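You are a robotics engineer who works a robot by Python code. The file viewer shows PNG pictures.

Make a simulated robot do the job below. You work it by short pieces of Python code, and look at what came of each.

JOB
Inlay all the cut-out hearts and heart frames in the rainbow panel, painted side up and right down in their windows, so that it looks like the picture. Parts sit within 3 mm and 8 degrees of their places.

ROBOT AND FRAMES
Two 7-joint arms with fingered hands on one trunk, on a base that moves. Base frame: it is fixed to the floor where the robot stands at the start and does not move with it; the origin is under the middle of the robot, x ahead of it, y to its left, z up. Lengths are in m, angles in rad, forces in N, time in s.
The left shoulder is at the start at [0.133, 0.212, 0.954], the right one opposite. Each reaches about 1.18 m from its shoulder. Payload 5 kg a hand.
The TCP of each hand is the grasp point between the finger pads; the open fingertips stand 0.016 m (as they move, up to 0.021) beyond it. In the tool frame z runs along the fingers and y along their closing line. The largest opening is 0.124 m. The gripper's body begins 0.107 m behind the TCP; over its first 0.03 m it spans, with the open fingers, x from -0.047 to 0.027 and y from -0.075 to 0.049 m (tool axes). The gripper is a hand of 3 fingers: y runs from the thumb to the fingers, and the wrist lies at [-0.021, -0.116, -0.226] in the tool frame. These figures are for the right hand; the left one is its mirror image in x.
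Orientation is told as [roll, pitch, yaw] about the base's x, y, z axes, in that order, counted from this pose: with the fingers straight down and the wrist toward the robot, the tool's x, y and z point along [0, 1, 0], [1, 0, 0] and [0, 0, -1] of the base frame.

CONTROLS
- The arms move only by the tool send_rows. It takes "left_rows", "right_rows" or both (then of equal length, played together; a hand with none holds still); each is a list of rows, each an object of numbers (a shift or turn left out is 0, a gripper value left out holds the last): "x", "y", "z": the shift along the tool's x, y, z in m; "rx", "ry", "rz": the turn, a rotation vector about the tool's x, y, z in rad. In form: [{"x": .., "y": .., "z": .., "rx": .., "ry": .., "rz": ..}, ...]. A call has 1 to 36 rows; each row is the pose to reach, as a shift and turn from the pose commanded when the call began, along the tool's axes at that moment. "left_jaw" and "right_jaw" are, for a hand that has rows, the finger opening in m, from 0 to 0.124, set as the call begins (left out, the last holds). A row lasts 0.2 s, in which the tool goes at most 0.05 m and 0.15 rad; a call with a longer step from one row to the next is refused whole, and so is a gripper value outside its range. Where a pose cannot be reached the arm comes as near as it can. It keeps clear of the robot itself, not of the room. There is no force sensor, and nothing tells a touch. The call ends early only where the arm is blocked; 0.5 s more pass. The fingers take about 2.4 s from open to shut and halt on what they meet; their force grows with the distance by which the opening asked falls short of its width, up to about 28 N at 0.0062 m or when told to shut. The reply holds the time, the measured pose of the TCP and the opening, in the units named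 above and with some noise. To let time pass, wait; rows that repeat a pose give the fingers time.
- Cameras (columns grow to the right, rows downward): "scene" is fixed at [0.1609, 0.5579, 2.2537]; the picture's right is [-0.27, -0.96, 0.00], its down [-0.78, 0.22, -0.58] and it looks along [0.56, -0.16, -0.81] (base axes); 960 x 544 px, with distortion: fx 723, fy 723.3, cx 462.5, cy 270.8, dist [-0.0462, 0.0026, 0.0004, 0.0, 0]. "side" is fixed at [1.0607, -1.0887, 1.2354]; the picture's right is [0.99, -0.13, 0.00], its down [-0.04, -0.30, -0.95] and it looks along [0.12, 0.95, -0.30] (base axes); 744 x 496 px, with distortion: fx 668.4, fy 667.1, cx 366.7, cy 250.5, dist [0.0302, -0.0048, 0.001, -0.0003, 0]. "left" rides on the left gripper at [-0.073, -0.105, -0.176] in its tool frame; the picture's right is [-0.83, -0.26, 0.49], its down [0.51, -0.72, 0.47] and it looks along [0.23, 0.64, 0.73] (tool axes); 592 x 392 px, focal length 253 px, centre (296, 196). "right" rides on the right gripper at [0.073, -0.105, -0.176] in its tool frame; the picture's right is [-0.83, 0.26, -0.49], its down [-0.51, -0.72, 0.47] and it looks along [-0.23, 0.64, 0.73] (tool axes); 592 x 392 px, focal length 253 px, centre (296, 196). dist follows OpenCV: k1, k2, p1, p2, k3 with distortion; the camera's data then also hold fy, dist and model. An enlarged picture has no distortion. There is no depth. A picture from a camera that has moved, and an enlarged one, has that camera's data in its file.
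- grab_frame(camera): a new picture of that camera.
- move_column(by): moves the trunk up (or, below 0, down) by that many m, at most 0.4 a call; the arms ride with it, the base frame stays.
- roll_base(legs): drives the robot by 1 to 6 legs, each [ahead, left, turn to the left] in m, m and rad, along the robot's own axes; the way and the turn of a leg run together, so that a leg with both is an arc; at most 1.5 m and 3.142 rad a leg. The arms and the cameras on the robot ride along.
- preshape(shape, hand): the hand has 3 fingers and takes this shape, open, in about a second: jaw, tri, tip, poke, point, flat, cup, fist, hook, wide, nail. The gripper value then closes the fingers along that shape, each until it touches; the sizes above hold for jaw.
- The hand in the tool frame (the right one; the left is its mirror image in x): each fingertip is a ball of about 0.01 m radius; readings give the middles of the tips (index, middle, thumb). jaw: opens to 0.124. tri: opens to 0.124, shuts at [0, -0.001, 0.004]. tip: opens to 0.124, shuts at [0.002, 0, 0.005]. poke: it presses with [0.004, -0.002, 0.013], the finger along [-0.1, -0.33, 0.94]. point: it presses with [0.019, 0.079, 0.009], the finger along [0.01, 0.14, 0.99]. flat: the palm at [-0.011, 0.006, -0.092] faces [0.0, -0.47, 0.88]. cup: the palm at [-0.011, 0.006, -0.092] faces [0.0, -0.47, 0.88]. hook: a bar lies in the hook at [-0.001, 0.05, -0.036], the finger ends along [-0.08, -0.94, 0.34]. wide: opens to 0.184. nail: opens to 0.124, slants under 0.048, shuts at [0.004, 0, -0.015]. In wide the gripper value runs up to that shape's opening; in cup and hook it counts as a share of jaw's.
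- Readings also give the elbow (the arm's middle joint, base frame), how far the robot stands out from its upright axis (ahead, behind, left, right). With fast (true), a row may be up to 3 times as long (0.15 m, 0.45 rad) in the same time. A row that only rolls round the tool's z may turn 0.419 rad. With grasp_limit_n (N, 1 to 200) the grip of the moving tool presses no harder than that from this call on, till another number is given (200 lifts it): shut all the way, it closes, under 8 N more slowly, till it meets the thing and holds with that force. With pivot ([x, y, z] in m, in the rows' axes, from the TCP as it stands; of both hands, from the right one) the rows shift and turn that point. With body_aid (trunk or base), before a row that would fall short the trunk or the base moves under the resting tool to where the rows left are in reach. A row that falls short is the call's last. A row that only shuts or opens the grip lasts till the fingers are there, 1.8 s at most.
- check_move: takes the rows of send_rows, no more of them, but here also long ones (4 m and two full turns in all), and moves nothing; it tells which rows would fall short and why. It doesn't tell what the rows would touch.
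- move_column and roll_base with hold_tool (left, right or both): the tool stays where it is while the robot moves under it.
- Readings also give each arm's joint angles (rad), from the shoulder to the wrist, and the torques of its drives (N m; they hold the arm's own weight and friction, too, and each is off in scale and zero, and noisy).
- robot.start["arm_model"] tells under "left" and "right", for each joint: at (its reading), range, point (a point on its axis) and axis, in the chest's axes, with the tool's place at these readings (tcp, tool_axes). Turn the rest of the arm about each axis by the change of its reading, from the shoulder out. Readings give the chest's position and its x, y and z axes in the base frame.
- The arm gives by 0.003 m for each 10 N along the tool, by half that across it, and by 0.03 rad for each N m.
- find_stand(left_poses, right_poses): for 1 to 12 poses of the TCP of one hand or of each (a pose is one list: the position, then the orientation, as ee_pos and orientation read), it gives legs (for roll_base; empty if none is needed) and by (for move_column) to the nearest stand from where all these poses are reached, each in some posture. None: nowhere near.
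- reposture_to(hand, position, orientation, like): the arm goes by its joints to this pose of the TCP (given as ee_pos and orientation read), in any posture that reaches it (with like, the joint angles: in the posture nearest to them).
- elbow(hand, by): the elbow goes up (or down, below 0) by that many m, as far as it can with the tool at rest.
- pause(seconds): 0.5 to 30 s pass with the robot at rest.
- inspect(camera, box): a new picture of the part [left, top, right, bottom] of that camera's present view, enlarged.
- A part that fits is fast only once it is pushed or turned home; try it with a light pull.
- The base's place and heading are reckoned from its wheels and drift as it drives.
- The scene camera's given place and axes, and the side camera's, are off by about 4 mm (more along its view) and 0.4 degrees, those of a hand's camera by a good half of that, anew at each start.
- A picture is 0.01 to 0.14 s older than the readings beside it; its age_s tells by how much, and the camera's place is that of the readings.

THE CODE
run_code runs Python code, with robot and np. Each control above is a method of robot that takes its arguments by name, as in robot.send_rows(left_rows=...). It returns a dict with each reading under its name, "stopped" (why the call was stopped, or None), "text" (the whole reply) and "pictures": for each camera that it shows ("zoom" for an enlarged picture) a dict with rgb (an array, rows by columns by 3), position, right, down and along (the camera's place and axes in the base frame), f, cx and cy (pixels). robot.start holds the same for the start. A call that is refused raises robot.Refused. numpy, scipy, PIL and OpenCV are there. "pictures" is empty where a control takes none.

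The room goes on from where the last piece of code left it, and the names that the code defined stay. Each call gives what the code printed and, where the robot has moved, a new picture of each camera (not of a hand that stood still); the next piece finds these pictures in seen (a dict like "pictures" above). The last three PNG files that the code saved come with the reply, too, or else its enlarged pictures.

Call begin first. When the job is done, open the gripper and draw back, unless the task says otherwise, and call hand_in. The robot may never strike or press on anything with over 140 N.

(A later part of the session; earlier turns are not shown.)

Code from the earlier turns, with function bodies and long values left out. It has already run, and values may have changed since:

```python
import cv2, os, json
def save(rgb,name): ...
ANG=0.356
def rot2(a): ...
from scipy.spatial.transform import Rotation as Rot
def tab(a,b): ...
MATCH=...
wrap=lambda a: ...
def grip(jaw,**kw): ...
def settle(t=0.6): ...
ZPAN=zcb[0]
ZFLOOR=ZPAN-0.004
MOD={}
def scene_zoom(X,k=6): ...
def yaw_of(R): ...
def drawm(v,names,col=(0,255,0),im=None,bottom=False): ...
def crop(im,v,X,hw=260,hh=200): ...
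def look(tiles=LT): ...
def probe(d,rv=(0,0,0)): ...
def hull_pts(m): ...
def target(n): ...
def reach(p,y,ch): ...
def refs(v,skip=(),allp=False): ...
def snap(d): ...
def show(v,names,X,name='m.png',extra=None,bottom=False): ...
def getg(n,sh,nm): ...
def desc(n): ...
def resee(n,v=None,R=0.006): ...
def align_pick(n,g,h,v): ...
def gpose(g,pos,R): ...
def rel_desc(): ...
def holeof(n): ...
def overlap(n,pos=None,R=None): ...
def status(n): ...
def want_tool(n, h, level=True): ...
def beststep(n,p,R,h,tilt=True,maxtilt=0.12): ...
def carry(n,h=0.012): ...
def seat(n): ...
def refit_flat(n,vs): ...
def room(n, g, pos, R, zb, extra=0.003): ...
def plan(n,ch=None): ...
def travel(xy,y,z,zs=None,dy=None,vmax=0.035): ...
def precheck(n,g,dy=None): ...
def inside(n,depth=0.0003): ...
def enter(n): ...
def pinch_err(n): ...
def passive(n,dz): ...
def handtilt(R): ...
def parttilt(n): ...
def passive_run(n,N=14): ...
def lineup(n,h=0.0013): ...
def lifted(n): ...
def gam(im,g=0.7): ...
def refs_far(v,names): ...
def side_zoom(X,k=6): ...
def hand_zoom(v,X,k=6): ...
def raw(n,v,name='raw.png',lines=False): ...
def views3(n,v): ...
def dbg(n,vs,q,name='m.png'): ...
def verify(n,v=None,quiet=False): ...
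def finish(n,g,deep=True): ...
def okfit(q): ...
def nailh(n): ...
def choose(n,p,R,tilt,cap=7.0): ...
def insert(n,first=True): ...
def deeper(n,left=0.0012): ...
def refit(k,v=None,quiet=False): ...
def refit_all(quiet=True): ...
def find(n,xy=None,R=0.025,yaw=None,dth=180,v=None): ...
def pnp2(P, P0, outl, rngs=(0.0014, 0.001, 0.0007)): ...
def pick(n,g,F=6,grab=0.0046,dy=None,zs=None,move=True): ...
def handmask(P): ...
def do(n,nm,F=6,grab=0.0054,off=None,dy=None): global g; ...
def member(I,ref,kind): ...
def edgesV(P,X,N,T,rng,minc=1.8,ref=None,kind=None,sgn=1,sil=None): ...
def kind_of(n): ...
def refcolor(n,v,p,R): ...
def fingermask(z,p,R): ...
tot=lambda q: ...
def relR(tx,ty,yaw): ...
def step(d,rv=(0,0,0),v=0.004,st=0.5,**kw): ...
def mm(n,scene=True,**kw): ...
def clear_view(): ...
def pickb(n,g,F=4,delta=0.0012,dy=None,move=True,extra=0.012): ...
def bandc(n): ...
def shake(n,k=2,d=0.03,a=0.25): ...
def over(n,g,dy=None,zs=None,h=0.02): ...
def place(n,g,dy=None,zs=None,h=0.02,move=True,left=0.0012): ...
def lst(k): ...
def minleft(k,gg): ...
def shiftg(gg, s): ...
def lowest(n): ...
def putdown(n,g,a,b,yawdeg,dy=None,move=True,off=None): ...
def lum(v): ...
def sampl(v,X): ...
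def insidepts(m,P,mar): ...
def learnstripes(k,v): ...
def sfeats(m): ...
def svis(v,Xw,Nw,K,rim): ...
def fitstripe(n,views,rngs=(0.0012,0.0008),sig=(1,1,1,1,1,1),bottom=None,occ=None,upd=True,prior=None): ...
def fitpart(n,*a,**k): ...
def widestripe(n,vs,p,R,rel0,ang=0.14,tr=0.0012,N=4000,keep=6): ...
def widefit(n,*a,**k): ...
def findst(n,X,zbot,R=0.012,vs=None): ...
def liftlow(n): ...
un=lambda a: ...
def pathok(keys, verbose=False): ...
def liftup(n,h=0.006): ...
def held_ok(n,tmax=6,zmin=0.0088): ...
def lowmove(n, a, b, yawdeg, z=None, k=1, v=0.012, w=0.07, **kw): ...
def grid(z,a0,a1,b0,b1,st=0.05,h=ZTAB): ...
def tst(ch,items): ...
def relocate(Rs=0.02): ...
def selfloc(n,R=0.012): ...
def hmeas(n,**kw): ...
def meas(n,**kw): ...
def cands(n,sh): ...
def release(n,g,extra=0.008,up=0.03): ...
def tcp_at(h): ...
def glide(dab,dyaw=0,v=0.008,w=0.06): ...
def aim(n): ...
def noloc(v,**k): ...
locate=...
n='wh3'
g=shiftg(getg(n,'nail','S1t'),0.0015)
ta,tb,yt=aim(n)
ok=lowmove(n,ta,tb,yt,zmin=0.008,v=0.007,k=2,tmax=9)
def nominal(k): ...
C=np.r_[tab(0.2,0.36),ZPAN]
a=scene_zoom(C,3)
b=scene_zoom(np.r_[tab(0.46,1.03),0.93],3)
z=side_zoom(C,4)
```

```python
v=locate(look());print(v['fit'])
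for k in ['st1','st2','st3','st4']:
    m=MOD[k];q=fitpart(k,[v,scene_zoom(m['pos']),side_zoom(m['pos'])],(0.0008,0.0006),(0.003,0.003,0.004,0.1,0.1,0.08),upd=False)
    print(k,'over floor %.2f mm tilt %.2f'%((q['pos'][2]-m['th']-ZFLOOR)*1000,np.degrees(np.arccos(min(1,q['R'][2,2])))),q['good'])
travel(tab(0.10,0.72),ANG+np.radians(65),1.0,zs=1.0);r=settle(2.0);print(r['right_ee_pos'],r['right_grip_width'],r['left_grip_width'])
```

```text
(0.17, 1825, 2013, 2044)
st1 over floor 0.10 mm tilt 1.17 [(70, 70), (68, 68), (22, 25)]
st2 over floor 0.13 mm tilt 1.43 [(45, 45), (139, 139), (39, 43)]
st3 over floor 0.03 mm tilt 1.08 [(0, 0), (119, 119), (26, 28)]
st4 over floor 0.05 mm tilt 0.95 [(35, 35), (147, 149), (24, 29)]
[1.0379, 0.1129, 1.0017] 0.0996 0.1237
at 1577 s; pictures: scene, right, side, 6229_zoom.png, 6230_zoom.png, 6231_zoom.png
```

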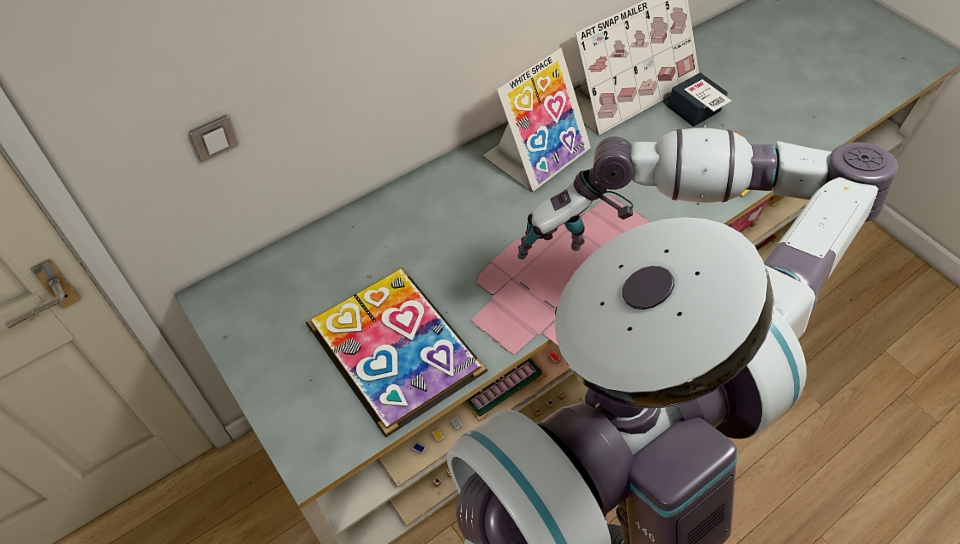

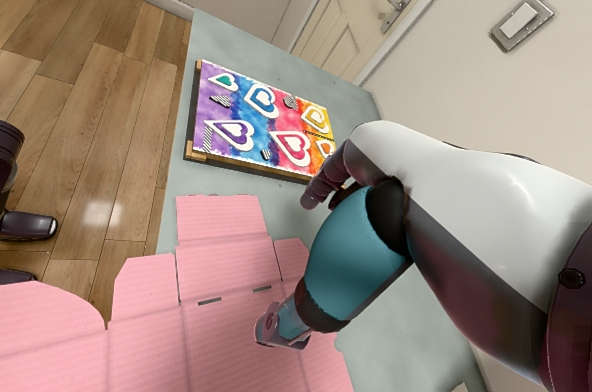

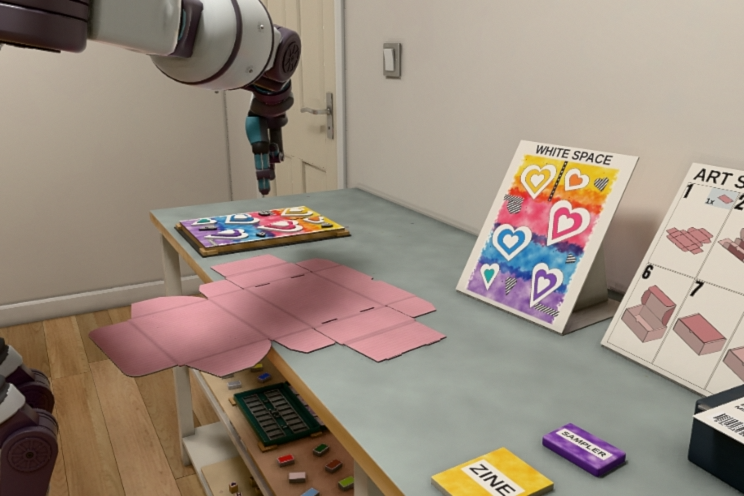

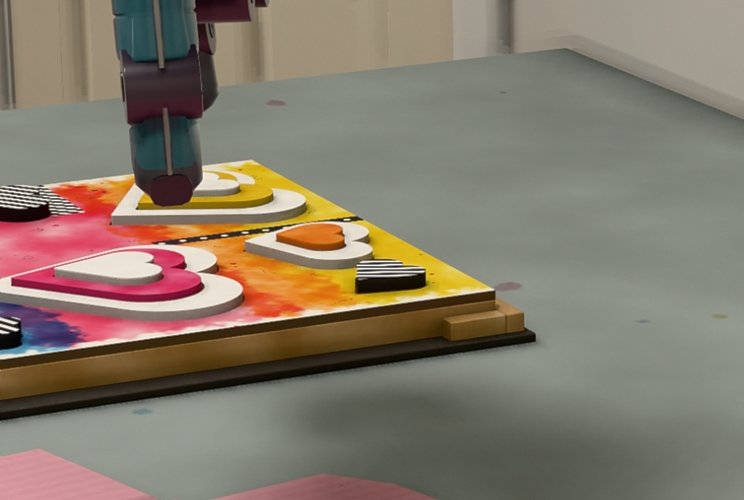

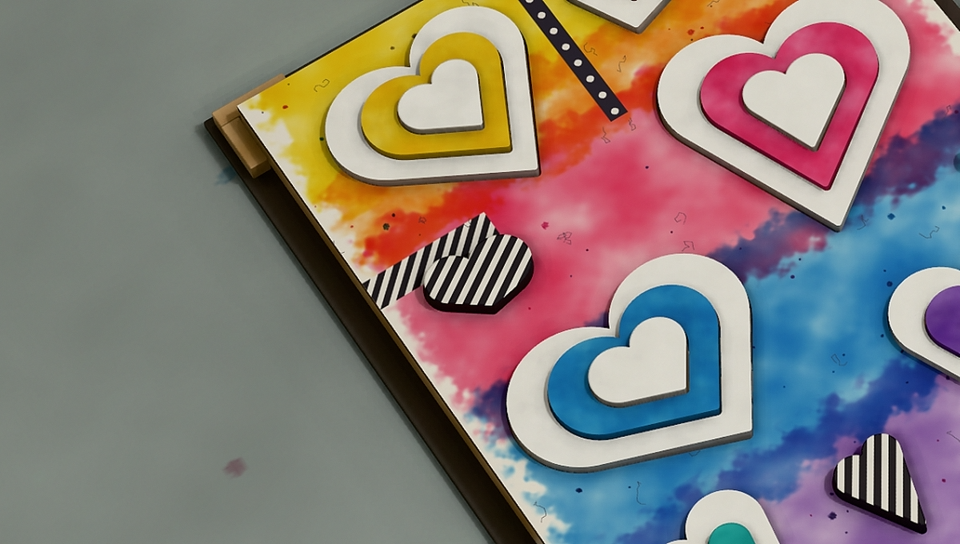

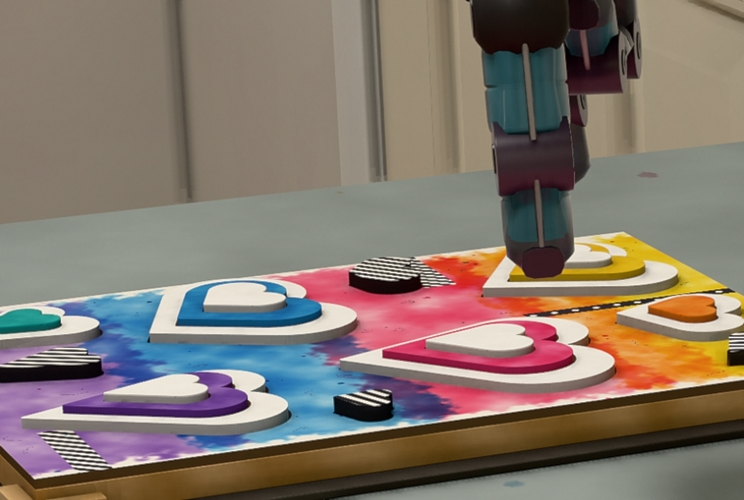

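Request:
hand_in()

```text
Handed in.
```

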